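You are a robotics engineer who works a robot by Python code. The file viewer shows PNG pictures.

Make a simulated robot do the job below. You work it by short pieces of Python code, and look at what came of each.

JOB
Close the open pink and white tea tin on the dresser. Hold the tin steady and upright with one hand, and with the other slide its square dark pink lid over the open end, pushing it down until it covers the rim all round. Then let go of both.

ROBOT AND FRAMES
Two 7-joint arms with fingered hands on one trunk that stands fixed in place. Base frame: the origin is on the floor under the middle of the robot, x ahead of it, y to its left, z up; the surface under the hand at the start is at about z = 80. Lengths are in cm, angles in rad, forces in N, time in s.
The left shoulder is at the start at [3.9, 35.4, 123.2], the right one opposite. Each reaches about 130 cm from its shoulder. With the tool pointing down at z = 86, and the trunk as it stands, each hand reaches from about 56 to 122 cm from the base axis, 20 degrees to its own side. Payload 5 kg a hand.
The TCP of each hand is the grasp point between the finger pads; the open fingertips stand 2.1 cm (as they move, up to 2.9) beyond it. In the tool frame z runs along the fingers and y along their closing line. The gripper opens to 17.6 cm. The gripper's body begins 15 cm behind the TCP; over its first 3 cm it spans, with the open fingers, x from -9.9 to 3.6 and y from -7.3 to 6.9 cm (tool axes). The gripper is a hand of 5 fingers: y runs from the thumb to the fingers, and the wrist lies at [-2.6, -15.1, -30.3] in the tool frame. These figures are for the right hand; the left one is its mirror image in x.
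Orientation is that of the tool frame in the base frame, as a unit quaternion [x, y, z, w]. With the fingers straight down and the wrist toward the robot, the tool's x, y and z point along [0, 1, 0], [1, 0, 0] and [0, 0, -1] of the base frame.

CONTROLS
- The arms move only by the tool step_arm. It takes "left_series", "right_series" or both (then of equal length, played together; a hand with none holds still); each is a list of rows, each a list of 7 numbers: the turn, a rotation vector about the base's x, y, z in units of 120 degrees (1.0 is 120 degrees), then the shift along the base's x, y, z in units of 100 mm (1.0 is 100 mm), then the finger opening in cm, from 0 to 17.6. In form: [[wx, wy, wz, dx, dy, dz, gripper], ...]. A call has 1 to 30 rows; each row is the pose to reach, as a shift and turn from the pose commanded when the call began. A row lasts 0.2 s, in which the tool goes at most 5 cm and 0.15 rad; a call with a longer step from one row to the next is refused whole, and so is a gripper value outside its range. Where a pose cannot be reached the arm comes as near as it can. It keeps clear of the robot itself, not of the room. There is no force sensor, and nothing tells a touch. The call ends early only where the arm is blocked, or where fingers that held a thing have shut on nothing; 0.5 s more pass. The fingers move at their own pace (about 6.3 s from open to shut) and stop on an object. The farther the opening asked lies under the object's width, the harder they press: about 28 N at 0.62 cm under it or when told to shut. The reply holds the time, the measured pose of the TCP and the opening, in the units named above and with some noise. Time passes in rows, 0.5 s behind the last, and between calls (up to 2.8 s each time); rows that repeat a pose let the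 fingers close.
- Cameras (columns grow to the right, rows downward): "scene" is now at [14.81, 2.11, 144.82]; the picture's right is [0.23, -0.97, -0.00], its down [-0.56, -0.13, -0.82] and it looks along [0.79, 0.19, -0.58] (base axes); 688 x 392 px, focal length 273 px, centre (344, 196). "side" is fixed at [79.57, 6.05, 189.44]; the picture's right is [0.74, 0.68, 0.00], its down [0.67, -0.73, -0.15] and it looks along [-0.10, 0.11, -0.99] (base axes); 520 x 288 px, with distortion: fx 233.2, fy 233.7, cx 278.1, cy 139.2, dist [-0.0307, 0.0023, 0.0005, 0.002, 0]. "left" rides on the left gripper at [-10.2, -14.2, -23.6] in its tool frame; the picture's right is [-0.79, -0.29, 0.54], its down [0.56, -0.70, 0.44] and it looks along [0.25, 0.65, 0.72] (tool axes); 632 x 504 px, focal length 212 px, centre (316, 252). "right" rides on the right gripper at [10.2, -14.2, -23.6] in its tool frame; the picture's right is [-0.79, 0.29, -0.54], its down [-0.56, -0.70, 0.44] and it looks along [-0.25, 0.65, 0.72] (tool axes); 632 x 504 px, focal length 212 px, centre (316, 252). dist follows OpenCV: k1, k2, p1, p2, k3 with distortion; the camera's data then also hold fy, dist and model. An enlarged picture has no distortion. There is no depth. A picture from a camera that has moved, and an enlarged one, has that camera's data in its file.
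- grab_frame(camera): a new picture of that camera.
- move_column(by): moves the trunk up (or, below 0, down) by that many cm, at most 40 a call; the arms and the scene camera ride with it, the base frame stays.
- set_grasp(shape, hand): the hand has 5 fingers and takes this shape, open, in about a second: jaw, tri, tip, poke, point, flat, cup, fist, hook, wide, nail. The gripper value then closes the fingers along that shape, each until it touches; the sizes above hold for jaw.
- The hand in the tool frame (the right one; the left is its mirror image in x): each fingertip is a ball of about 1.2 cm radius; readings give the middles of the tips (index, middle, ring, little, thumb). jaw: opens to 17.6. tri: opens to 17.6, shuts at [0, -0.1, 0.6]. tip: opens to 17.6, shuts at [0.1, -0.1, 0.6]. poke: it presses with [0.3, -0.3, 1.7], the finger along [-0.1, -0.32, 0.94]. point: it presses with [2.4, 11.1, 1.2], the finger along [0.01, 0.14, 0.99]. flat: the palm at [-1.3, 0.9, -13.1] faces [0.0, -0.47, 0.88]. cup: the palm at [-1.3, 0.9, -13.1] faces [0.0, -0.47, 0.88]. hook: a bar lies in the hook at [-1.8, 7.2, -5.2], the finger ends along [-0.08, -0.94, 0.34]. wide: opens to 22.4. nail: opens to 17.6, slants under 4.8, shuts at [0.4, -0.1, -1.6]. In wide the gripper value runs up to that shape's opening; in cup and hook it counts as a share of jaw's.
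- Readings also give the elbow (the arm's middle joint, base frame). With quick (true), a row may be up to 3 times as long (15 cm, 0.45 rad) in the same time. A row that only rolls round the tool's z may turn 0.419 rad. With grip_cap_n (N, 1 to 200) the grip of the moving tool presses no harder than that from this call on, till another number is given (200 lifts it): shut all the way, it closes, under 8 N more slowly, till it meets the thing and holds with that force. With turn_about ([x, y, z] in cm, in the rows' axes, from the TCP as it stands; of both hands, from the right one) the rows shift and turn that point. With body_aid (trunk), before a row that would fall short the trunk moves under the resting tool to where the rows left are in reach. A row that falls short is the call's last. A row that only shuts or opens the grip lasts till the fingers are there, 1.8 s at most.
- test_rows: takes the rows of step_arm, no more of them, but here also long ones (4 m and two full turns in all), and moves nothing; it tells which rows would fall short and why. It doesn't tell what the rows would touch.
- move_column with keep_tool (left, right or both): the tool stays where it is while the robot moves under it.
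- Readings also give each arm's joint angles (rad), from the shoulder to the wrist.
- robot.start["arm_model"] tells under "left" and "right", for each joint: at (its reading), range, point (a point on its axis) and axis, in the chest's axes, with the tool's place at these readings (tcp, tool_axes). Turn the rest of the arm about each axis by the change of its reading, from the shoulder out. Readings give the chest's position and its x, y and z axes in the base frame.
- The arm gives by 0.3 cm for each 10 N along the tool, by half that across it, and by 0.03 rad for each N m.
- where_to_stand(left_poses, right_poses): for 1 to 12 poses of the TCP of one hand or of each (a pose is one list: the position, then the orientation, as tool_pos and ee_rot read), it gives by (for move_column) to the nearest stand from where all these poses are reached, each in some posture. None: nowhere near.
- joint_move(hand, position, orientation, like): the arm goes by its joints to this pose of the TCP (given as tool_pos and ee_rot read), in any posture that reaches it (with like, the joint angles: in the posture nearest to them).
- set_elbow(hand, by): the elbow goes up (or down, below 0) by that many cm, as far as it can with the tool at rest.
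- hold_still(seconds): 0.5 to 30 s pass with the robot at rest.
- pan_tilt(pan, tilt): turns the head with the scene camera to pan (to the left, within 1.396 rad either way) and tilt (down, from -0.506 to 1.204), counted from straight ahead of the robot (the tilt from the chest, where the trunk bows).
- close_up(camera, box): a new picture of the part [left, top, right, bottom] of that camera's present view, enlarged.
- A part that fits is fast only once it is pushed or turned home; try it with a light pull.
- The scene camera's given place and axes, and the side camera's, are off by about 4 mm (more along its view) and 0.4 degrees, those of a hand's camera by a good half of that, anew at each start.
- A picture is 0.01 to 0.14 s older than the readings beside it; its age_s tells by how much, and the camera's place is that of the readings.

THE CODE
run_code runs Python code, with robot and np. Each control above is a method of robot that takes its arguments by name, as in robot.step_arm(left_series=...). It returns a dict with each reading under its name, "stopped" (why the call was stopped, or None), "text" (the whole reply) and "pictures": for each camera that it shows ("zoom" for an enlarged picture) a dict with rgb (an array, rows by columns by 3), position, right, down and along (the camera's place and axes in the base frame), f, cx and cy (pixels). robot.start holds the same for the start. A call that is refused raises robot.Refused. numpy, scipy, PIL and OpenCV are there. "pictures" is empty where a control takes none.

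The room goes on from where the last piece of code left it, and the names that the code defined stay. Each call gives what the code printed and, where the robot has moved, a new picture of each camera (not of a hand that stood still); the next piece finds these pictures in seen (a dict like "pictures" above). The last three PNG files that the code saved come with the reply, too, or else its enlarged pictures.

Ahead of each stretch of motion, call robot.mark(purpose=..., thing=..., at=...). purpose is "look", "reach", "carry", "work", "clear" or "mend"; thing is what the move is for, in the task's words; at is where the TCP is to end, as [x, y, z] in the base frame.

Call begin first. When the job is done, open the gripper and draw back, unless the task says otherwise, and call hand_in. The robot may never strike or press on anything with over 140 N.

Request:
begin()

```text
The code runs in /workdir/runs/start0.
clock: 0.0
left_tool_pos: [70.0, 59.5, 107.82]
left_ee_rot: [0.708, 0.707, 0.0, -0.002]
left_opening: 17.58
left_shape: jaw
left_fingertips: [[-1.18, 10.03, 0.6], [1.91, 9.98, 0.78], [4.78, 10.08, -0.04], [7.51, 9.84, -3.33], [-0.04, -10.06, 0.36]]
left_joint angles: [0.806, 0.991, -0.063, 2.005, 1.042, -1.824, 0.405]
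left_elbow: [25.16, 76.85, 104.91]
right_tool_pos: [89.67, -19.18, 111.16]
right_ee_rot: [0.707, 0.707, -0.001, 0.0]
right_opening: 17.56
right_shape: jaw
right_fingertips: [[1.09, 10.02, 0.6], [-1.98, 9.93, 0.66], [-4.81, 10.05, 0.07], [-7.47, 9.79, -3.22], [0.0, -10.11, 0.43]]
right_joint angles: [1.386, 0.354, -0.752, 1.59, 0.693, -1.841, 0.737]
right_elbow: [50.86, -50.61, 113.66]
trunk travel left (down, up): [-39.1, 41.0]
chest position: [3.63, 0.05, 123.28]
chest axes: [[0.996, -0.0004, -0.0893], [0.0004, 1.0, -0.0001], [0.0893, 0.0001, 0.996]]
head pan, tilt: [0.237, 0.602]
at 0 s; pictures: scene, right, left, side
```

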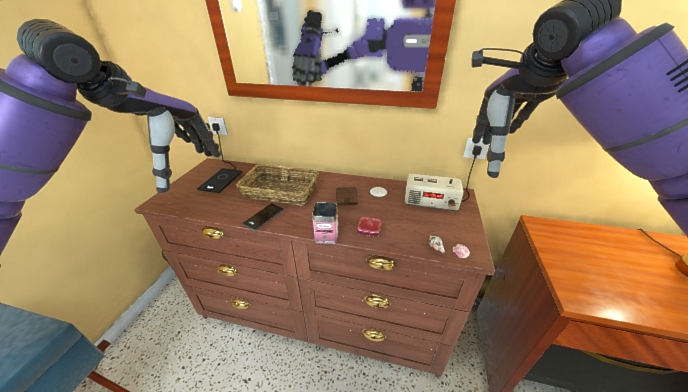

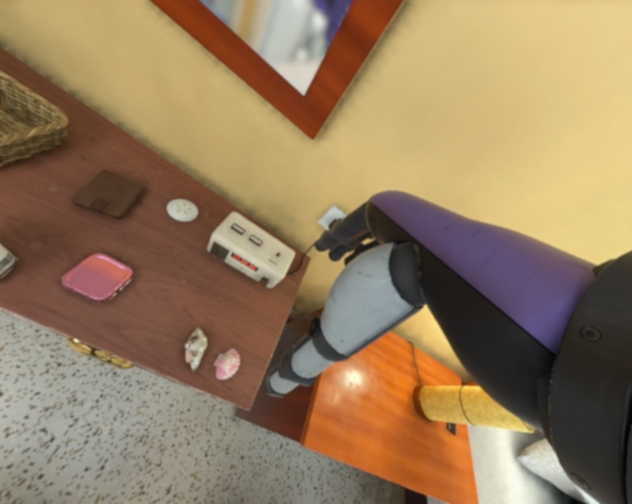

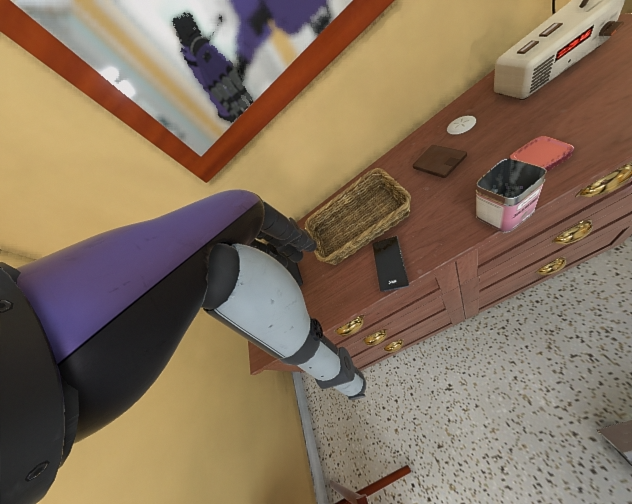

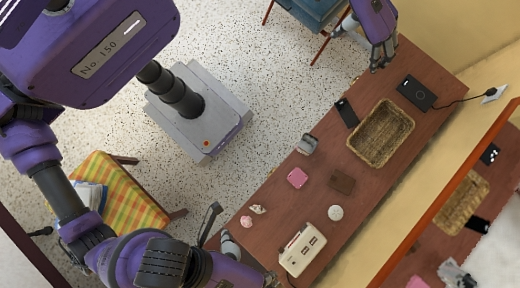

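```python
from PIL import Image
import json
S=robot.start
print(S.keys())
for k,p in S['pictures'].items():
    print(k,{a:(b if a!='rgb' else b.shape) for a,b in p.items()})
print(S['arm_model'])
Z={}
def cu(cam,box,name):
    r=robot.close_up(camera=cam,box=box)
    p=r['pictures']['zoom']; Z[name]=p
    Image.fromarray(p['rgb']).save(name+'.png')
    print(name,{a:(b if a!='rgb' else b.shape) for a,b in p.items()})
    return p
cu('scene',[295,185,405,255],'sc')
cu('side',[272,122,340,200],'sd')
cu('left',[465,125,585,240],'lf')
```

```text
dict_keys(['stopped', 'text', 'clock', 'left_tool_pos', 'left_ee_rot', 'left_opening', 'left_shape', 'left_fingertips', 'left_joint angles', 'left_elbow', 'right_tool_pos', 'right_ee_rot', 'right_opening', 'right_shape', 'right_fingertips', 'right_joint angles', 'right_elbow', 'trunk travel left (down, up)', 'chest position', 'chest axes', 'head pan, tilt', 'pictures', 'arm_model'])
scene {'position': array([ 14.81,   2.11, 144.82]), 'right': array([ 0.2343, -0.9722, -0.0033]), 'down': array([-0.5618, -0.1326, -0.8165]), 'along': array([ 0.7934,  0.1931, -0.5773]), 'f': 273.2, 'cx': 344.0, 'cy': 196.0, 'age_s': 0.044, 'rgb': (392, 688, 3)}
right {'position': array([ 75.26,  -9.  , 134.76]), 'right': array([ 0.2868, -0.7908,  0.5406]), 'down': array([-0.7023, -0.5574, -0.4428]), 'along': array([ 0.6515, -0.2527, -0.7153]), 'f': 211.5, 'cx': 316.0, 'cy': 252.0, 'age_s': 0.049, 'rgb': (504, 632, 3)}
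left {'position': array([ 55.68,  49.3 , 131.23]), 'right': array([-0.2903, -0.7891, -0.5413]), 'down': array([-0.7026,  0.5599, -0.4392]), 'along': array([ 0.6497,  0.2528, -0.717 ]), 'f': 211.5, 'cx': 316.0, 'cy': 252.0, 'age_s': 0.041, 'rgb': (504, 632, 3)}
side {'position': array([ 79.57,   6.05, 189.44]), 'right': array([0.7378, 0.675 , 0.    ]), 'down': array([ 0.6673, -0.7293, -0.1511]), 'along': array([-0.102 ,  0.1115, -0.9885]), 'f': 233.2, 'cx': 278.1, 'cy': 139.2, 'fy': 233.7, 'dist': array([-0.0307,  0.0023,  0.0005,  0.002 ,  0.    ]), 'model': 'radial', 'age_s': 0.056, 'rgb': (288, 520, 3)}
{'left': {'at': [0.80652, 0.99047, -0.06301, 2.00573, 1.04196, -1.823, 0.40474], 'range': [[-1.15192, 2.96706], [-0.40143, 2.56563], [-2.56563, 2.56563], [0.03491, 2.51327], [-2.86234, 2.86234], [-2.00713, 2.00713], [-3.00197, 3.00197]], 'point': [[0.22, 26.82, -0.06], [0.22, 35.4, -0.06], [6.23, 47.92, -5.66], [22.89, 77.02, -16.15], [32.45, 74.1, -4.71], [47.58, 62.07, 19.95], [51.32, 62.08, 15.92]], 'axis': [[0.0, -1.0, -0.0001], [0.6814, -0.0001, 0.7319], [-0.4012, -0.8364, 0.3735], [0.568, -0.5471, -0.6149], [-0.4826, 0.3838, -0.7872], [-0.2891, -0.9183, -0.2705], [-0.6801, -0.0019, 0.7331]], 'slides': [False, False, False, False, False, False, False], 'tcp': [65.66, 59.52, -8.63], 'tool_axes': [[0.0004, 1.0, 0.003], [0.9948, -0.0007, 0.1019], [0.1019, 0.0029, -0.9948]]}, 'right': {'at': [1.38562, 0.35465, -0.75224, 1.58912, 0.6922, -1.8422, 0.73583], 'range': [[-1.15192, 2.96706], [-0.40143, 2.56563], [-2.56563, 2.56563], [0.03491, 2.51327], [-2.86234, 2.86234], [-2.00713, 2.00713], [-3.00197, 3.00197]], 'point': [[0.22, -26.85, -0.07], [0.22, -35.43, -0.07], [14.06, -40.63, -2.46], [47.67, -50.41, -5.53], [56.11, -42.1, 3.99], [66.79, -21.83, 25.36], [70.54, -21.83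, 21.34]], 'axis': [[0.0, -1.0, -0.0001], [-0.1699, 0.0001, -0.9855], [0.9242, -0.3472, -0.1594], [-0.1337, -0.6848, 0.7163], [0.3408, 0.6469, 0.6821], [0.4909, -0.7413, 0.4577], [0.6811, -0.0011, -0.7322]], 'slides': [False, False, False, False, False, False, False], 'tcp': [84.91, -19.24, -3.19], 'tool_axes': [[0.0007, 1.0, -0.0008], [0.9947, -0.0006, 0.1033], [0.1033, -0.0009, -0.9947]]}}
sc {'position': array([ 14.81,   2.11, 144.82]), 'right': array([ 0.2343, -0.9722, -0.0033]), 'down': array([-0.5618, -0.1326, -0.8165]), 'along': array([ 0.7934,  0.1931, -0.5773]), 'f': 1529.7, 'cx': 310.4, 'cy': 61.6, 'age_s': 0.044, 'rgb': (392, 688, 3)}
sd {'position': array([ 79.57,   6.05, 189.44]), 'right': array([0.7378, 0.675 , 0.    ]), 'down': array([ 0.6673, -0.7293, -0.1511]), 'along': array([-0.102 ,  0.1115, -0.9885]), 'f': 863.5, 'cx': 156.5, 'cy': 63.5, 'age_s': 0.056, 'rgb': (289, 520, 3)}
lf {'position': array([ 55.68,  49.3 , 131.23]), 'right': array([-0.2903, -0.7891, -0.5413]), 'down': array([-0.7026,  0.5599, -0.4392]), 'along': array([ 0.6497,  0.2528, -0.717 ]), 'f': 927.0, 'cx': -600.0, 'cy': 556.6, 'age_s': 0.041, 'rgb': (504, 632, 3)}
at 0 s; pictures: sc.png, sd.png, lf.png
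```

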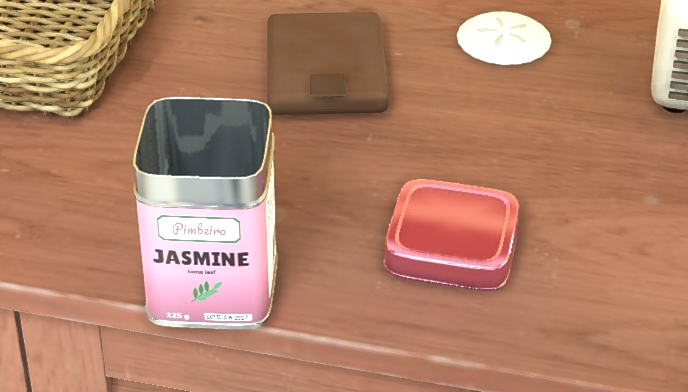

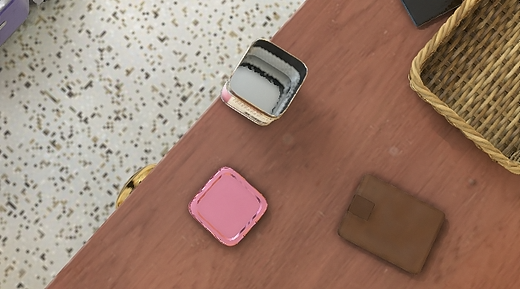

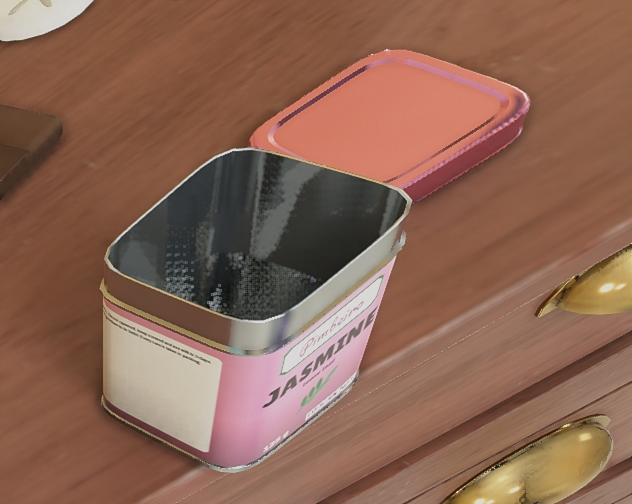

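```python
cu('side',[265,130,350,195],'sd')
cu('right',[45,235,150,320],'rt')
Image.fromarray(Z['sd']['rgb']).resize((1560,867),Image.BICUBIC).save('sd.png')
Image.fromarray(Z['sc']['rgb']).crop((100,70,560,350)).resize((1380,840),Image.BICUBIC).save('sc.png')
```

```text
sd {'position': array([ 79.57,   6.05, 189.44]), 'right': array([0.7378, 0.675 , 0.    ]), 'down': array([ 0.6673, -0.7293, -0.1511]), 'along': array([-0.102 ,  0.1115, -0.9885]), 'f': 1034.5, 'cx': 129.3, 'cy': 40.9, 'age_s': 0.056, 'rgb': (289, 520, 3)}
rt {'position': array([ 75.26,  -9.  , 134.76]), 'right': array([ 0.2868, -0.7908,  0.5406]), 'down': array([-0.7023, -0.5574, -0.4428]), 'along': array([ 0.6515, -0.2527, -0.7153]), 'f': 1254.2, 'cx': 1611.6, 'cy': 100.8, 'age_s': 0.049, 'rgb': (504, 632, 3)}
at 0 s; pictures: rt.png, sd.png, sc.png
```

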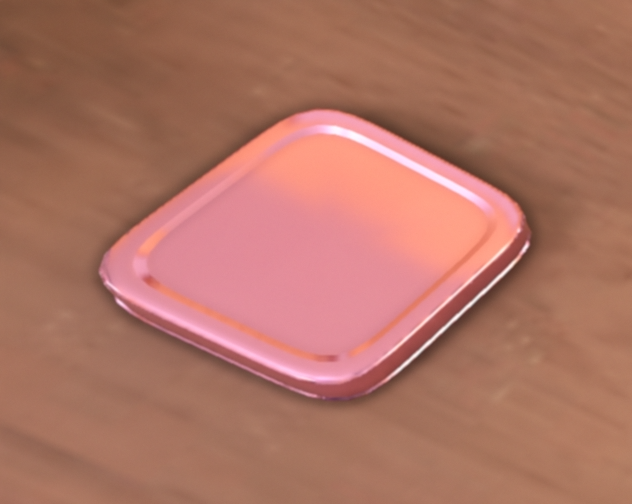

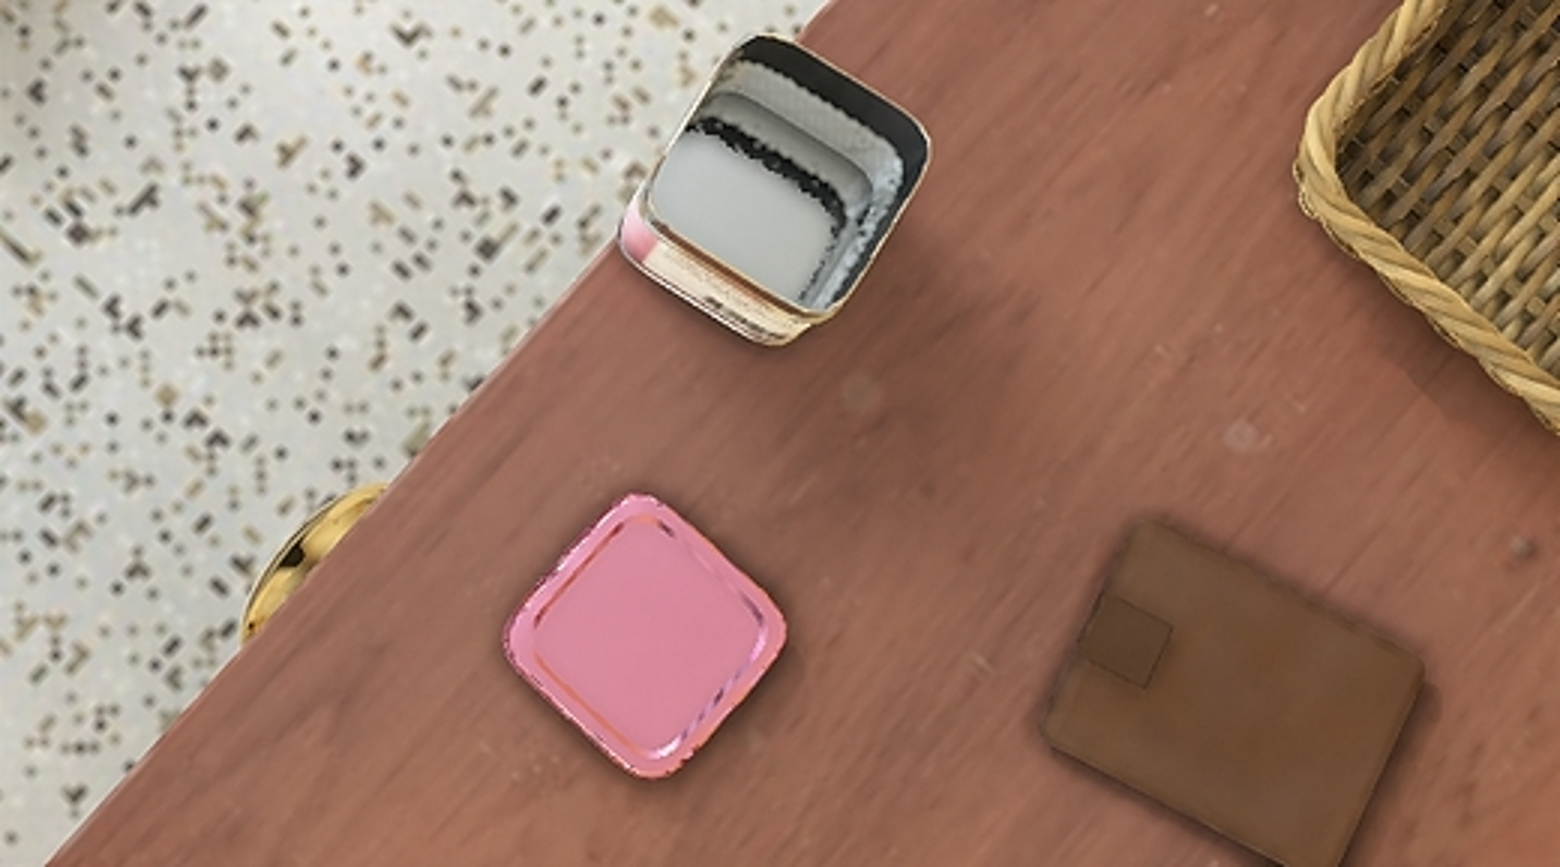

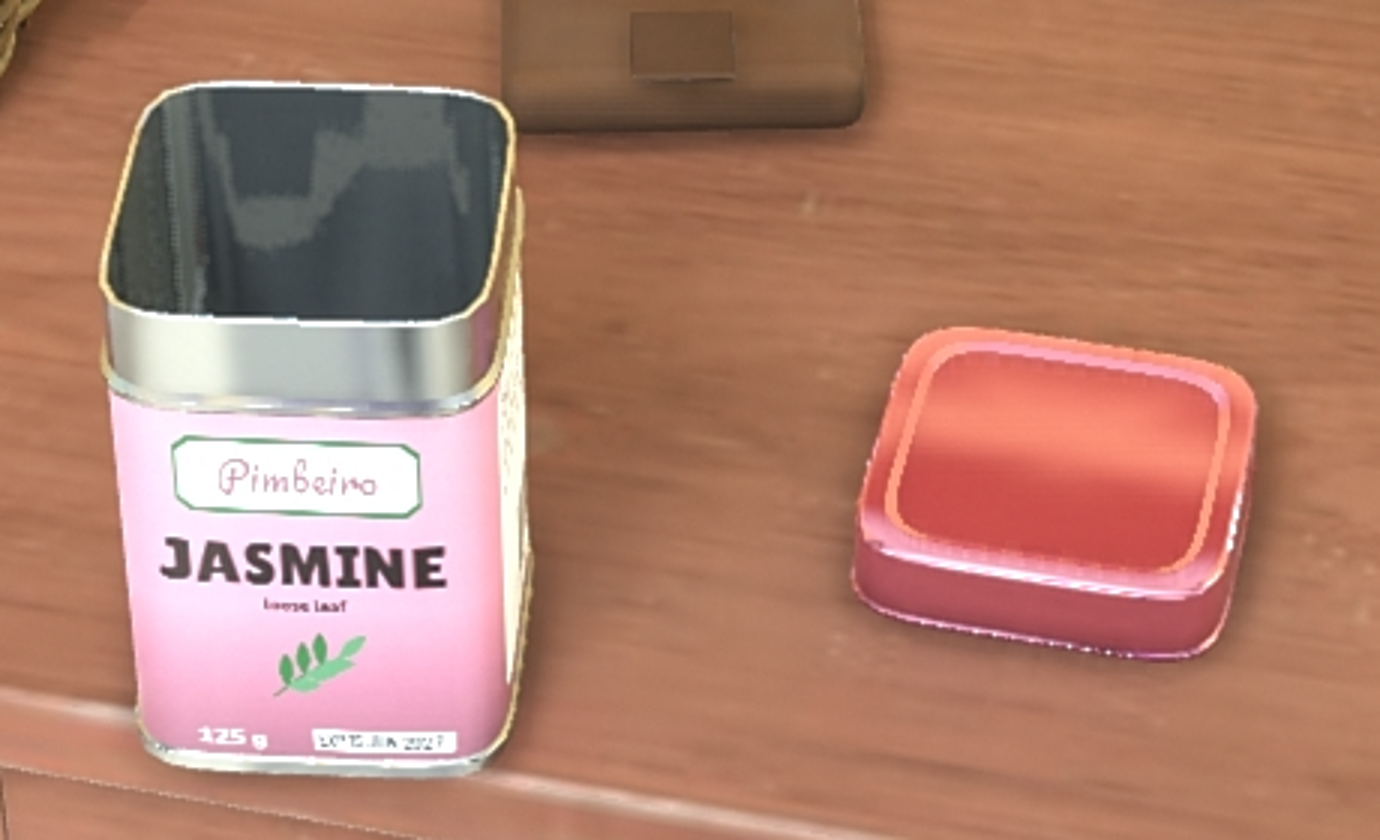

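```python
from scipy.optimize import least_squares
from scipy.spatial.transform import Rotation as R
import cv2
def proj(p,X,d=None):
    X=np.atleast_2d(X).astype(float)
    M=np.array([p['right'],p['down'],p['along']]); c=np.array(p['position'],float)
    if d is not None:
        c=c+d[:3]; M=M@R.from_rotvec(d[3:]).as_matrix().T
    q=(X-c)@M.T
    return np.c_[p['cx']+p['f']*q[:,0]/q[:,2],p['cy']+p.get('fy',p['f'])*q[:,1]/q[:,2]]
def back(p,uv,z,d=None):
    uv=np.atleast_2d(uv).astype(float)
    M=np.array([p['right'],p['down'],p['along']]); c=np.array(p['position'],float)
    if d is not None:
        c=c+d[:3]; M=M@R.from_rotvec(d[3:]).as_matrix().T
    r=np.c_[(uv[:,0]-p['cx'])/p['f'],(uv[:,1]-p['cy'])/p.get('fy',p['f']),np.ones(len(uv))]@M
    return c+r*((z-c[2])/r[:,2])[:,None]
def sdf(P,cx,cy,yaw,h,r):
    c,s=np.cos(yaw),np.sin(yaw)
    d=P[:,:2]-[cx,cy]; q=np.abs(np.c_[d@[c,s],d@[-s,c]])-(h-r)
    return np.linalg.norm(np.maximum(q,0),axis=1)+np.minimum(q.max(1),0)-r
def rsq(cx,cy,z,yaw,h,r,n=8):
    P=[]
    for k in range(4):
        a0=k*np.pi/2; cc=(h-r)*np.sqrt(2)*np.array([np.cos(a0+np.pi/4),np.sin(a0+np.pi/4)])
        for a in np.linspace(a0,a0+np.pi/2,n): P.append(cc+r*np.array([np.cos(a),np.sin(a)]))
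    P=np.array(P); c,s=np.cos(yaw),np.sin(yaw)
    return np.c_[cx+P[:,0]*c-P[:,1]*s,cy+P[:,0]*s+P[:,1]*c,np.full(len(P),z)]
f_sc=lambda a:np.array(a)/3+[100,70]
f_sd=lambda a:np.array(a)/3
rim={'sc':f_sc([(180,86),(240,81),(350,84),(450,88),(495,98),(514,125),(507,190),(492,270),(478,308),(440,323),(300,321),(170,316),(120,305),(102,275),(115,205),(133,130),(148,102)]),
'sd':f_sd([(765,34),(800,46),(850,77),(905,110),(930,145),(922,182),(885,240),(848,297),(815,315),(780,298),(720,262),(665,228),(646,197),(660,163),(695,108),(730,55)]),
'lf':np.array([(245,148),(320,166),(395,188),(411,201),(400,222),(345,268),(290,312),(262,322),(232,318),(170,295),(118,273),(104,256),(115,238),(165,196),(215,157)])}
bot={'sc':f_sc([(142,735),(160,760),(200,769),(320,773),(440,778),(485,769),(512,735)]),
'sd':f_sd([(620,240),(635,265),(690,300),(750,338),(778,346)]),
'lf':np.array([(103,405),(115,420),(160,445),(205,467),(230,472),(255,463),(300,428),(350,388)])}
lidtop={'sc':f_sc([(950,327),(1080,341),(1200,358),(1245,380),(915,342),(885,415),(868,545),(900,562),(1030,582),(1160,597),(1210,590)]),
'sd':f_sd([(637,492),(670,508),(720,553),(770,598),(788,630),(775,662),(730,712),(685,762),(652,778),(620,765),(570,720),(520,673),(503,640),(517,608),(560,558),(605,508)]),
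'lf':np.array([(395,49),(450,64),(510,85),(529,100),(365,56),(310,92),(262,125),(251,140)]),
'rt':np.array([(325,109),(360,117),(430,155),(500,192),(524,215),(290,118),(200,180),(120,238),(100,268)])}
lidbot={'sc':f_sc([(853,585),(875,612),(950,630),(1050,645),(1160,659),(1205,650)]),
'lf':np.array([(520,135),(490,159),(450,182),(420,199)]),
'rt':np.array([(529,243),(480,293),(420,352),(375,390),(335,400),(300,395),(210,353),(130,312)])}
cams=['sc','sd','lf','rt']
sig={'sc':(0.4,0.007),'sd':(0.4,0.007),'lf':(0.25,0.006),'rt':(0.25,0.006)}
def res(v):
    tx,ty,tz,tyaw,th,tr,lx,ly,lz,lyaw,lh,lr,z0,bh=v[:14]
    D={c:v[14+6*i:20+6*i] for i,c in enumerate(cams)}
    o=[]
    for c,u in rim.items(): o+=list(sdf(back(Z[c],u,tz,D[c]),tx,ty,tyaw,th,tr)/0.05)
    for c,u in bot.items(): o+=list(sdf(back(Z[c],u,z0+0.1,D[c]),tx,ty,tyaw,bh,tr+bh-th)/0.08)
    for c,u in lidtop.items(): o+=list(sdf(back(Z[c],u,lz,D[c]),lx,ly,lyaw,lh,lr)/0.07)
    for c,u in lidbot.items(): o+=list(sdf(back(Z[c],u,z0+0.05,D[c]),lx,ly,lyaw,lh+0.03,lr)/0.07)
    for c in cams: o+=list(D[c][:3]/sig[c][0])+list(D[c][3:]/sig[c][1])
    return np.array(o)
t0=back(Z['sd'],rim['sd'],91).mean(0); l0=back(Z['sd'],lidtop['sd'],82).mean(0)
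v0=np.r_[t0[0],t0[1],91,0.2,3.8,1.2,l0[0],l0[1],82,0,4,1.2,80,3.9,np.zeros(24)]
s=least_squares(res,v0); V=s.x
sd_=np.sqrt(np.diag(np.linalg.inv(s.jac.T@s.jac)))
for n,a,b in zip('tx,ty,tz,tyaw,th,tr,lx,ly,lz,lyaw,lh,lr,z0,bh'.split(','),V,sd_): print(n,round(a,3),round(b,3))
print(V[14:].reshape(4,6).round(4), np.sqrt(np.mean(s.fun**2)))
D={c:V[14+6*i:20+6*i] for i,c in enumerate(cams)}
```

```text
tx 79.636 0.239
ty 24.384 0.208
tz 91.214 0.333
tyaw 0.171 0.006
th 3.639 0.019
tr 1.321 0.046
lx 86.59 0.276
ly 10.828 0.229
lz 81.44 0.393
lyaw 0.005 0.007
lh 3.827 0.024
lr 1.436 0.06
z0 79.779 0.398
bh 3.756 0.035
[[-0.1425  0.0343 -0.494   0.0074 -0.0012 -0.0024]
 [-0.1546  0.2809 -0.2352 -0.0047  0.0017  0.0024]
 [ 0.143   0.0332  0.051   0.0013  0.0031  0.0038]
 [-0.027  -0.1563  0.2339 -0.0013 -0.0011  0.0008]] 0.5943633830007699
at 0 s; pictures: none, as the robot has not moved
```

```python
print('edge',back(Z['sd'],f_sd([(45,867),(400,470),(830,0)]),79.8,D['sd']))
p=cu('side',[285,65,445,200],'sd2')
Image.fromarray(p['rgb']).resize((1560,867),Image.BICUBIC).save('sd2.png')
p=cu('scene',[120,70,260,200],'sl')
p=cu('scene',[440,50,580,190],'sr')
def Rl(yaw,tilt):
    y=np.array([np.cos(yaw),np.sin(yaw),0]); h=np.array([np.sin(yaw),-np.cos(yaw),0])
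    z=h*np.cos(tilt)+np.array([0,0,-1])*np.sin(tilt); x=np.cross(y,z)
    return R.from_matrix(np.c_[x,y,z])
for t in (20,25,30):
    q=Rl(0.171,np.radians(t))
    print(t,q.as_matrix().round(2), q.apply([2.6,-15.1,-30.3])+[79.6,24.4,86])
    print(robot.where_to_stand(left_poses=[[79.6,24.4,86]+list(q.as_quat())],right_poses=[[86.6,11.2,82]+list(Rl(0,np.pi/2).as_quat()),[79.6,24.8,94]+list(Rl(0.171,np.pi/2).as_quat())])['text'])
```

```text
edge [[76.75985676 -8.93048851 79.8       ]
 [76.56540483  9.34933075 79.8       ]
 [76.58231558 32.11629868 79.8       ]]
sd2 {'position': array([ 79.57,   6.05, 189.44]), 'right': array([0.7378, 0.675 , 0.    ]), 'down': array([ 0.6673, -0.7293, -0.1511]), 'along': array([-0.102 ,  0.1115, -0.9885]), 'f': 492.4, 'cx': 74.0, 'cy': 159.0, 'age_s': 0.056, 'rgb': (289, 520, 3)}
sl {'position': array([ 14.81,   2.11, 144.82]), 'right': array([ 0.2343, -0.9722, -0.0033]), 'down': array([-0.5618, -0.1326, -0.8165]), 'along': array([ 0.7934,  0.1931, -0.5773]), 'f': 823.7, 'cx': 808.4, 'cy': 379.9, 'age_s': 0.044, 'rgb': (392, 688, 3)}
sr {'position': array([ 14.81,   2.11, 144.82]), 'right': array([ 0.2343, -0.9722, -0.0033]), 'down': array([-0.5618, -0.1326, -0.8165]), 'along': array([ 0.7934,  0.1931, -0.5773]), 'f': 764.8, 'cx': -120.8, 'cy': 408.8, 'age_s': 0.044, 'rgb': (392, 688, 3)}
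20 [[-0.06  0.99  0.16]
 [ 0.34  0.17 -0.93]
 [-0.94 -0.   -0.34]] [59.72377415 50.76416308 93.92000953]
by: -10.0
25 [[-0.07  0.99  0.15]
 [ 0.42  0.17 -0.89]
 [-0.91 -0.   -0.42]] [59.86024967 49.9738549  96.44893308]
by: -10.0
30 [[-0.09  0.99  0.15]
 [ 0.49  0.17 -0.85]
 [-0.87  0.   -0.5 ]] [60.0337126  48.96935853 98.89833395]
by: -10.0
at 0 s; pictures: scene, side, sd2.png, sl.png, sr.png
```

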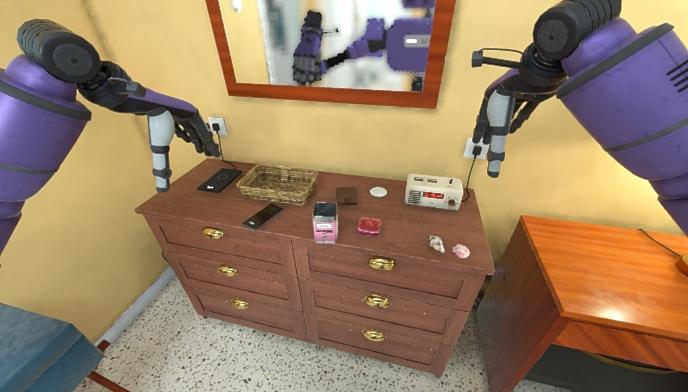

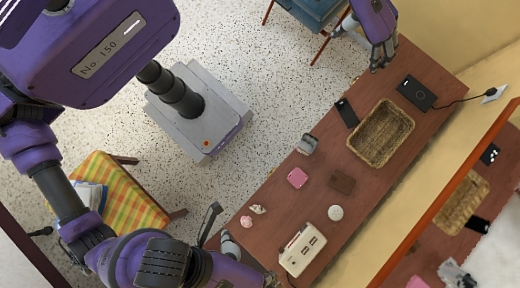

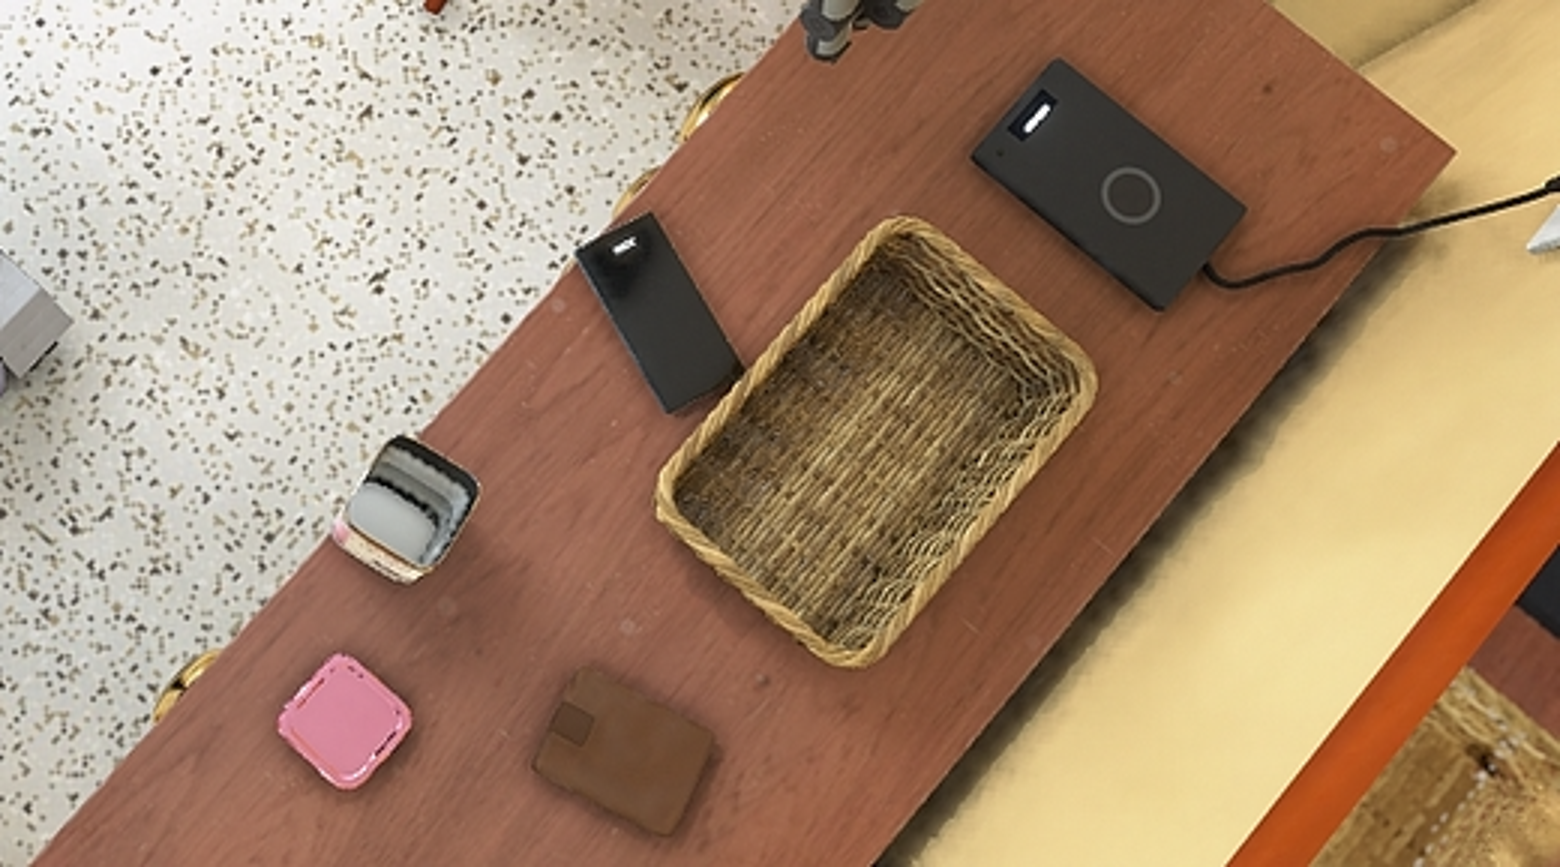

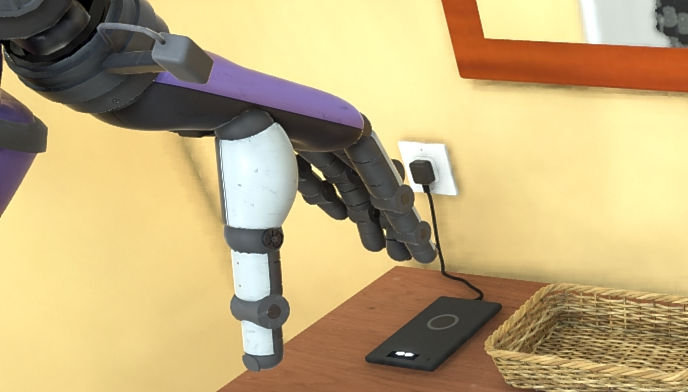

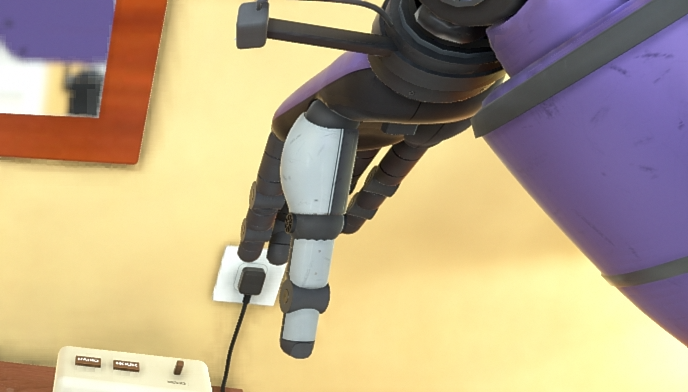

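```python
print('basket',back(Z['sd2'],f_sd([(655,500),(890,215),(860,668),(1098,380)]),86,D['sd']))
print('phone',back(Z['sd2'],f_sd([(575,250),(652,212),(670,413),(745,370)]),80.6,D['sd']))
print('wallet',back(Z['sd2'],f_sd([(532,770),(580,668)]),81.5,D['sd']))
cur=dict(S)
def pose(h): return np.array(cur[h+'_tool_pos'],float),R.from_quat(cur[h+'_ee_rot'])
def row(p0,R0,p,Rr,g): return list((Rr*R0.inv()).as_rotvec()/np.radians(120))+list((np.array(p)-p0)/10)+[float(g)]
p0,R0=pose('left')
for t in (20,25,30,35):
    q=Rl(0.171,np.radians(t))
    print(t,robot.test_rows(left_series=[row(p0,R0,[77.8,35,89],q,13),row(p0,R0,[79.6,24.4,86],q,13)])['text'])
p0,R0=pose('right')
for yaw in (0,np.pi/2):
    print(yaw,robot.test_rows(right_series=[row(p0,R0,[86.6,11.2,90],Rl(yaw,np.pi/2),11),row(p0,R0,[86.6,11.2,81.8],Rl(yaw,np.pi/2),11),row(p0,R0,[86.6,11.2,95],Rl(yaw,np.pi/2),11),row(p0,R0,[79.6,24.8,95],Rl(yaw+.171,np.pi/2),11),row(p0,R0,[79.6,24.8,90],Rl(yaw+.171,np.pi/2),11)])['text'])
```

```text
basket [[ 92.1340885   36.86673929  86.        ]
 [ 91.22902619  64.31285938  86.        ]
 [110.12531369  37.46793777  86.        ]
 [109.77300492  64.75854881  86.        ]]
phone [[75.96239875 49.03827872 80.6       ]
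 [78.33608673 55.286566   80.6       ]
 [89.39509289 44.24422094 80.6       ]
 [91.42261866 50.56311222 80.6       ]]
wallet [[98.77830659 17.33645108 81.5       ]
 [96.5973125  25.16205941 81.5       ]]
20 every row is in reach
left fingertips at the last pose, as now bent (base frame): [[89.3, 25.2, 86.9], [89.2, 26.1, 84.0], [89.0, 27.8, 81.5], [88.0, 31.6, 80.1], [69.4, 22.3, 85.9]]
25 every row is in reach
left fingertips at the last pose, as now bent (base frame): [[89.3, 25.2, 86.8], [89.1, 26.3, 84.0], [88.9, 28.2, 81.7], [87.9, 32.1, 80.6], [69.4, 22.3, 85.9]]
30 every row is in reach
left fingertips at the last pose, as now bent (base frame): [[89.3, 25.1, 86.7], [89.1, 26.5, 84.0], [88.8, 28.5, 81.9], [87.8, 32.5, 81.1], [69.4, 22.3, 85.8]]
35 every row is in reach
left fingertips at the last pose, as now bent (base frame): [[89.4, 25.0, 86.6], [89.1, 26.7, 84.1], [88.8, 28.9, 82.1], [87.8, 32.9, 81.7], [69.4, 22.4, 85.8]]
0 every row is in reach
right fingertips at the last pose, as now bent (base frame): [[89.0, 27.5, 89.6], [89.5, 24.5, 89.5], [90.1, 21.7, 90.2], [90.3, 19.0, 93.4], [69.4, 23.0, 89.7]]
1.5707963267948966 every row is in reach
right fingertips at the last pose, as now bent (base frame): [[76.6, 34.4, 89.6], [79.5, 34.9, 89.5], [82.4, 35.5, 90.2], [85.1, 35.6, 93.4], [81.1, 14.8, 89.7]]
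at 0 s; pictures: scene, side
```

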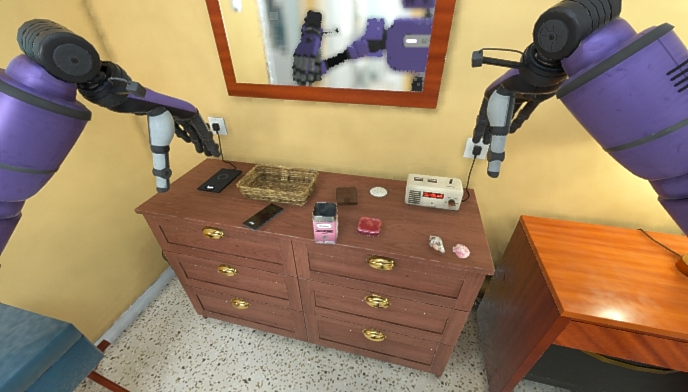

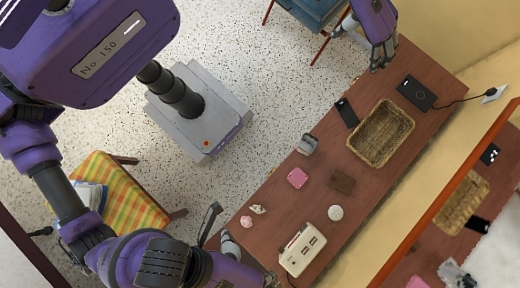

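```python
p=cu('side',[240,0,420,100],'ch1')
p=cu('scene',[0,250,200,392],'ch2')
for z in (45,60,75,90):
    print(z,back(S['pictures']['scene'],[(103,355),(75,325),(0,305)],z).round(0).tolist(),back(S['pictures']['side'],[(318,33),(350,5),(280,3)],z).round(0).tolist())
```

```text
ch1 {'position': array([ 79.57,   6.05, 189.44]), 'right': array([0.7378, 0.675 , 0.    ]), 'down': array([ 0.6673, -0.7293, -0.1511]), 'along': array([-0.102 ,  0.1115, -0.9885]), 'f': 656.5, 'cx': 111.2, 'cy': 399.2, 'age_s': 0.056, 'rgb': (289, 520, 3)}
ch2 {'position': array([ 14.81,   2.11, 144.82]), 'right': array([ 0.2343, -0.9722, -0.0033]), 'down': array([-0.5618, -0.1326, -0.8165]), 'along': array([ 0.7934,  0.1931, -0.5773]), 'f': 754.1, 'cx': 949.6, 'cy': -149.1, 'age_s': 0.044, 'rgb': (392, 688, 3)}
45 [[40.0, 95.0, 45.0], [46.0, 115.0, 45.0], [45.0, 154.0, 45.0]] [[36.0, 94.0, 45.0], [38.0, 124.0, 45.0], [2.0, 93.0, 45.0]]
60 [[36.0, 81.0, 60.0], [41.0, 98.0, 60.0], [41.0, 131.0, 60.0]] [[40.0, 85.0, 60.0], [43.0, 112.0, 60.0], [10.0, 84.0, 60.0]]
75 [[32.0, 67.0, 75.0], [36.0, 81.0, 75.0], [36.0, 108.0, 75.0]] [[45.0, 76.0, 75.0], [47.0, 100.0, 75.0], [18.0, 75.0, 75.0]]
90 [[28.0, 53.0, 90.0], [32.0, 64.0, 90.0], [32.0, 85.0, 90.0]] [[49.0, 66.0, 90.0], [51.0, 87.0, 90.0], [26.0, 66.0, 90.0]]
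at 0 s; pictures: ch1.png, ch2.png
```

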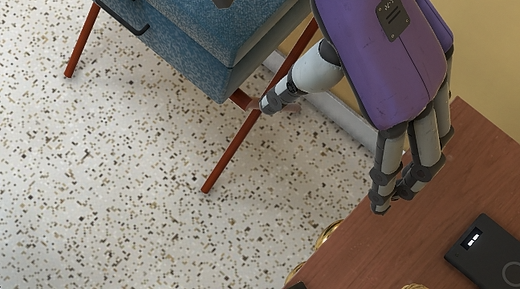

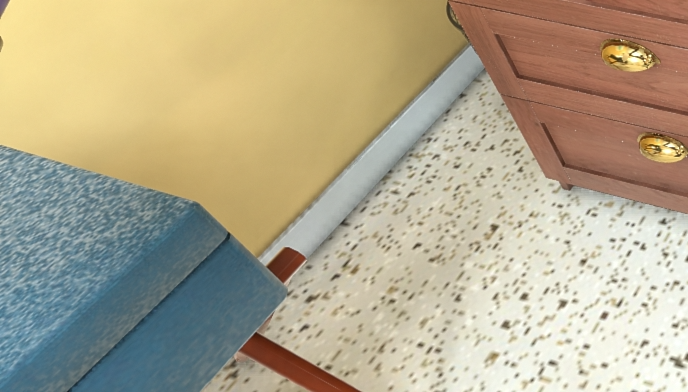

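```python
def upd(r):
    cur.update({k:v for k,v in r.items() if k!='pictures'}); print(r['text']); return r
robot.mark(purpose='reach',thing='dark pink lid',at=[86.6,11.2,82.0])
r=upd(robot.set_grasp(shape='tri',hand='right'))
p=cu('scene',[440,50,580,190],'sr')
```

```text
clock: 0.9
left_tool_pos: [69.8, 59.33, 107.76]
left_ee_rot: [0.708, 0.707, -0.001, -0.003]
left_opening: 17.58
left_shape: jaw
left_fingertips: [[-1.18, 10.03, 0.6], [1.91, 9.98, 0.78], [4.78, 10.08, -0.04], [7.51, 9.84, -3.33], [-0.04, -10.06, 0.36]]
left_joint angles: [0.808, 0.991, -0.065, 2.007, 1.042, -1.824, 0.407]
left_elbow: [24.94, 77.0, 105.04]
right_tool_pos: [89.56, -19.28, 111.17]
right_ee_rot: [0.708, 0.706, -0.002, 0.0]
right_opening: 17.42
right_shape: tri
right_fingertips: [[1.44, 9.95, 0.57], [-1.48, 9.98, 0.69], [-4.39, -1.34, -8.88], [-6.33, -1.59, -10.01], [0.0, -10.11, 0.43]]
right_joint angles: [1.386, 0.354, -0.752, 1.59, 0.691, -1.845, 0.737]
right_elbow: [50.86, -50.61, 113.66]
trunk travel left (down, up): [-39.1, 41.0]
chest position: [3.61, 0.04, 123.28]
chest axes: [[0.996, -0.0004, -0.0892], [0.0004, 1.0, -0.0001], [0.0892, 0.0001, 0.996]]
head pan, tilt: [0.237, 0.602]
sr {'position': array([ 14.78,   2.11, 144.82]), 'right': array([ 0.2343, -0.9722, -0.0033]), 'down': array([-0.5617, -0.1326, -0.8166]), 'along': array([ 0.7935,  0.1931, -0.5772]), 'f': 764.8, 'cx': -120.8, 'cy': 408.8, 'age_s': 0.045, 'rgb': (392, 688, 3)}
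at 1 s; pictures: scene, side, sr.png
```

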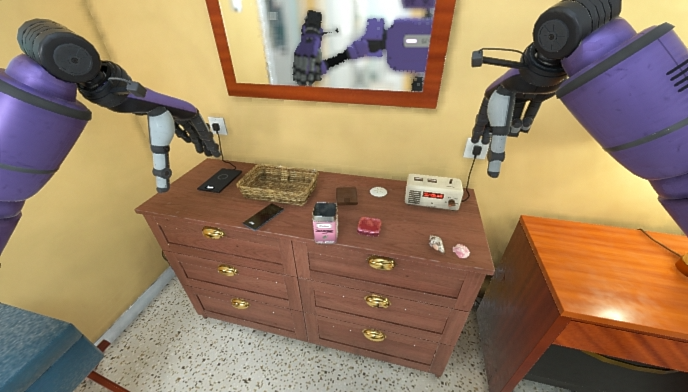

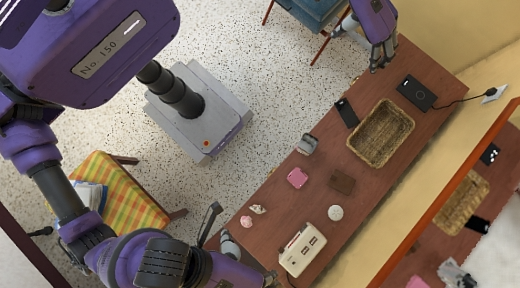

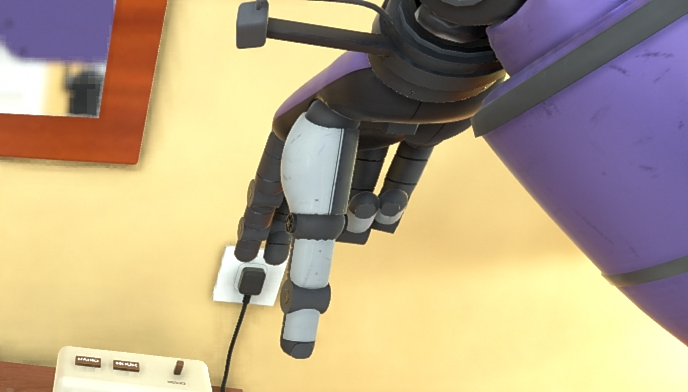

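```python
from scipy.spatial.transform import Slerp
from scipy.interpolate import PchipInterpolator
robot.mark(purpose='reach',thing='tea tin (left hand) and dark pink lid (right hand)',at=[79.5,25.2,85.2])
r=robot.set_grasp(shape='tri',hand='left')
cmd={}
for h in ('left','right'):
    cmd[h]=[np.mean([S[h+'_tool_pos'],cur[h+'_tool_pos'],r[h+'_tool_pos']],0),Rl(0,np.pi/2),17.6]
print({h:cmd[h][0] for h in cmd})
def series(h,way,n,ease=True):
    # way: list of (t in 0..1, pos, rot, grip)
    p0,R0,g0=cmd[h]
    ts=[0]+[w[0] for w in way]
    P=PchipInterpolator(ts,np.array([p0]+[w[1] for w in way],float))
    Q=Slerp(ts,R.concatenate([R0]+[w[2] for w in way])); G=[g0]+[w[3] for w in way]
    out=[]
    for i in range(1,n+1):
        u=i/n
        if ease: u=0.35*u+0.65*(3*u*u-2*u**3)
        u=min(u,1.0)
        out.append([float(a) for a in row(p0,R0,P(u),Q(u),np.interp(u,ts,G))])
    return out
LOG=[]
def go(n,left=None,right=None,test=False,ease=True,**kw):
    a={}
    if left: a['left_series']=series('left',left,n,ease)
    if right: a['right_series']=series('right',right,n,ease)
    if test:
        t=robot.test_rows(**a)['text']; print(t); return t
    r=robot.step_arm(**a,**kw); upd(r)
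    for h,w in (('left',left),('right',right)):
        if w: cmd[h]=[np.array(w[-1][1],float),w[-1][2],w[-1][3]]
    for h in cmd:
        p,q=pose(h); print(h,'err',(p-cmd[h][0]).round(2),(q*cmd[h][1].inv()).as_rotvec().round(4))
    print('stopped',r['stopped']); LOG.append((dict(cur),{h:list(cmd[h]) for h in cmd}))
    return r
TIN=np.array([79.64,24.38]); TY=0.171
ex=np.array([np.cos(TY),np.sin(TY),0]); ey=np.array([-np.sin(TY),np.cos(TY),0]); ez=np.array([0,0,1.])
QL=Rl(TY,np.radians(27)); GL=np.r_[TIN,85.2]+0.8*ey
PL=GL-QL.apply([0,0,9])
QR=Rl(0.005,np.pi/2); PR=np.array([86.6,10.83,87.5])
L=[(1,PL,QL,11.5)]; Rr=[(0.7,[87.2,6.5,96.5],QR,12.3),(1,PR,QR,10.5)]
if 'every row is in reach' in go(18,L,Rr,test=True): r=go(18,L,Rr)
```

```text
{'left': array([ 69.86666667,  59.38666667, 107.79333333]), 'right': array([ 89.6       , -19.25666667, 111.15      ])}
every row is in reach
left fingertips at the last pose, as now bent (base frame): [[87.9, 33.7, 90.4], [87.8, 35.0, 87.7], [75.0, 42.8, 89.5], [74.4, 44.5, 88.2], [68.1, 31.1, 89.2]]
right fingertips at the last pose, as now bent (base frame): [[96.3, 12.4, 87.1], [96.4, 9.4, 87.0], [85.1, 6.4, 97.3], [85.0, 4.4, 98.5], [76.2, 10.8, 87.2]]
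clock: 6.7
left_tool_pos: [78.19, 33.26, 89.22]
left_ee_rot: [0.549, 0.653, -0.338, 0.397]
left_opening: 11.54
left_shape: tri
left_fingertips: [[-1.46, 6.99, 0.7], [1.61, 7.03, 0.73], [4.35, -1.21, -9.65], [6.43, -1.44, -10.86], [-0.05, -7.09, 0.62]]
left_joint angles: [0.271, 0.449, 0.145, 1.902, 1.185, -1.124, 0.635]
left_elbow: [15.9, 57.32, 80.18]
right_tool_pos: [86.42, 10.66, 87.55]
right_ee_rot: [0.707, 0.707, 0.0, 0.0]
right_opening: 10.47
right_shape: tri
right_fingertips: [[1.51, 6.47, 0.69], [-1.48, 6.48, 0.68], [-4.33, -1.22, -9.71], [-6.4, -1.38, -10.9], [0.01, -6.55, 0.43]]
right_joint angles: [1.312, 0.017, -1.197, 1.367, 0.539, -1.583, 1.14]
right_elbow: [51.68, -32.89, 108.24]
left joints allow a turn about the tool's z of: [3.142, -2.618]
right joints allow a turn about the tool's z of: [1.047, -1.92]
trunk travel left (down, up): [-39.1, 41.0]
chest position: [3.62, 0.04, 123.27]
chest axes: [[0.996, -0.0003, -0.0893], [0.0003, 1.0, -0.0001], [0.0893, 0.0001, 0.996]]
head pan, tilt: [0.237, 0.602]
left err [ 0.05  0.19 -0.07] [ 0.0014  0.0058 -0.0018]
right err [-0.18 -0.17  0.05] [ 0.     0.    -0.005]
stopped None
at 7 s; pictures: scene, right, left, side
```

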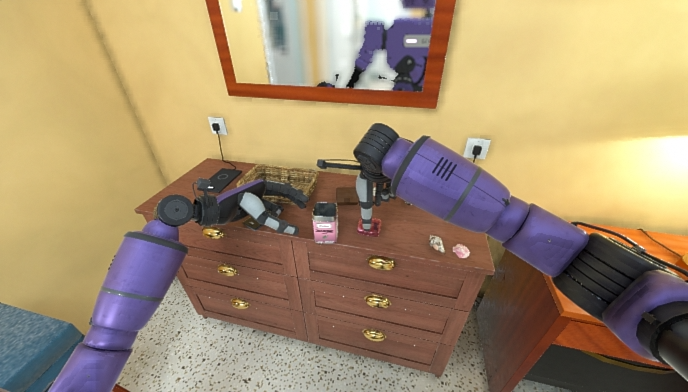

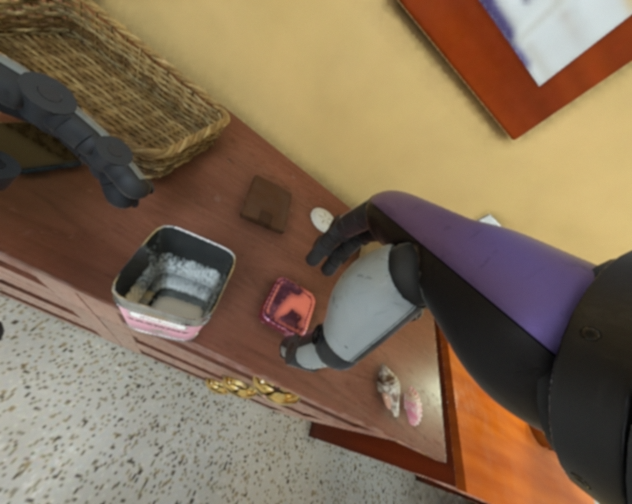

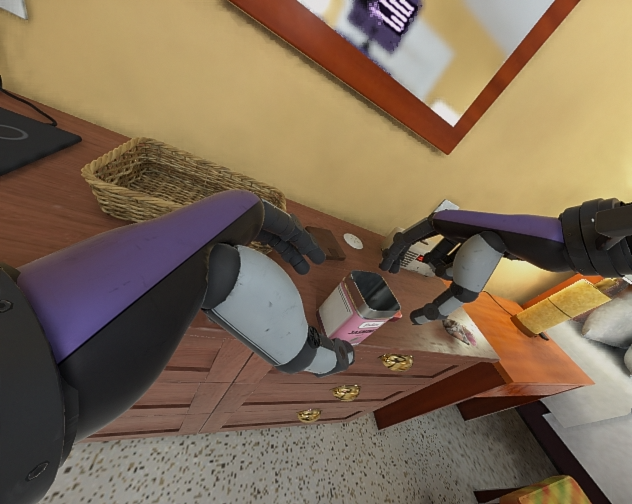

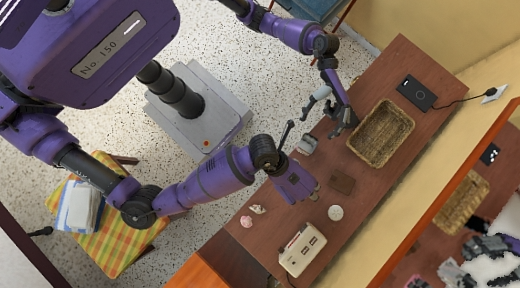

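```python
cu('right',[95,215,255,350],'r2t')
cu('right',[235,255,345,360],'r2l')
cu('left',[305,258,420,352],'l2t')
for n in ('r2t','r2l','l2t'): Image.fromarray(Z[n]['rgb']).resize((1264,1008),Image.BICUBIC).save(n+'.png')
```

```text
r2t {'position': array([ 72.23,  20.88, 111.07]), 'right': array([ 0.288 , -0.7906,  0.5402]), 'down': array([-0.7035, -0.5575, -0.4408]), 'along': array([ 0.6496, -0.2532, -0.7168]), 'f': 789.7, 'cx': 842.4, 'cy': 138.1, 'age_s': 0.043, 'rgb': (504, 632, 3)}
r2l {'position': array([ 72.23,  20.88, 111.07]), 'right': array([ 0.288 , -0.7906,  0.5402]), 'down': array([-0.7035, -0.5575, -0.4408]), 'along': array([ 0.6496, -0.2532, -0.7168]), 'f': 1015.3, 'cx': 440.8, 'cy': -14.4, 'age_s': 0.043, 'rgb': (504, 632, 3)}
l2t {'position': array([ 61.35,  46.78, 109.13]), 'right': array([-0.1397, -0.8767,  0.4603]), 'down': array([-0.6702, -0.2585, -0.6957]), 'along': array([ 0.7289, -0.4058, -0.5514]), 'f': 1134.1, 'cx': 66.7, 'cy': -32.2, 'age_s': 0.035, 'rgb': (504, 632, 3)}
at 7 s; pictures: r2t.png, r2l.png, l2t.png
```

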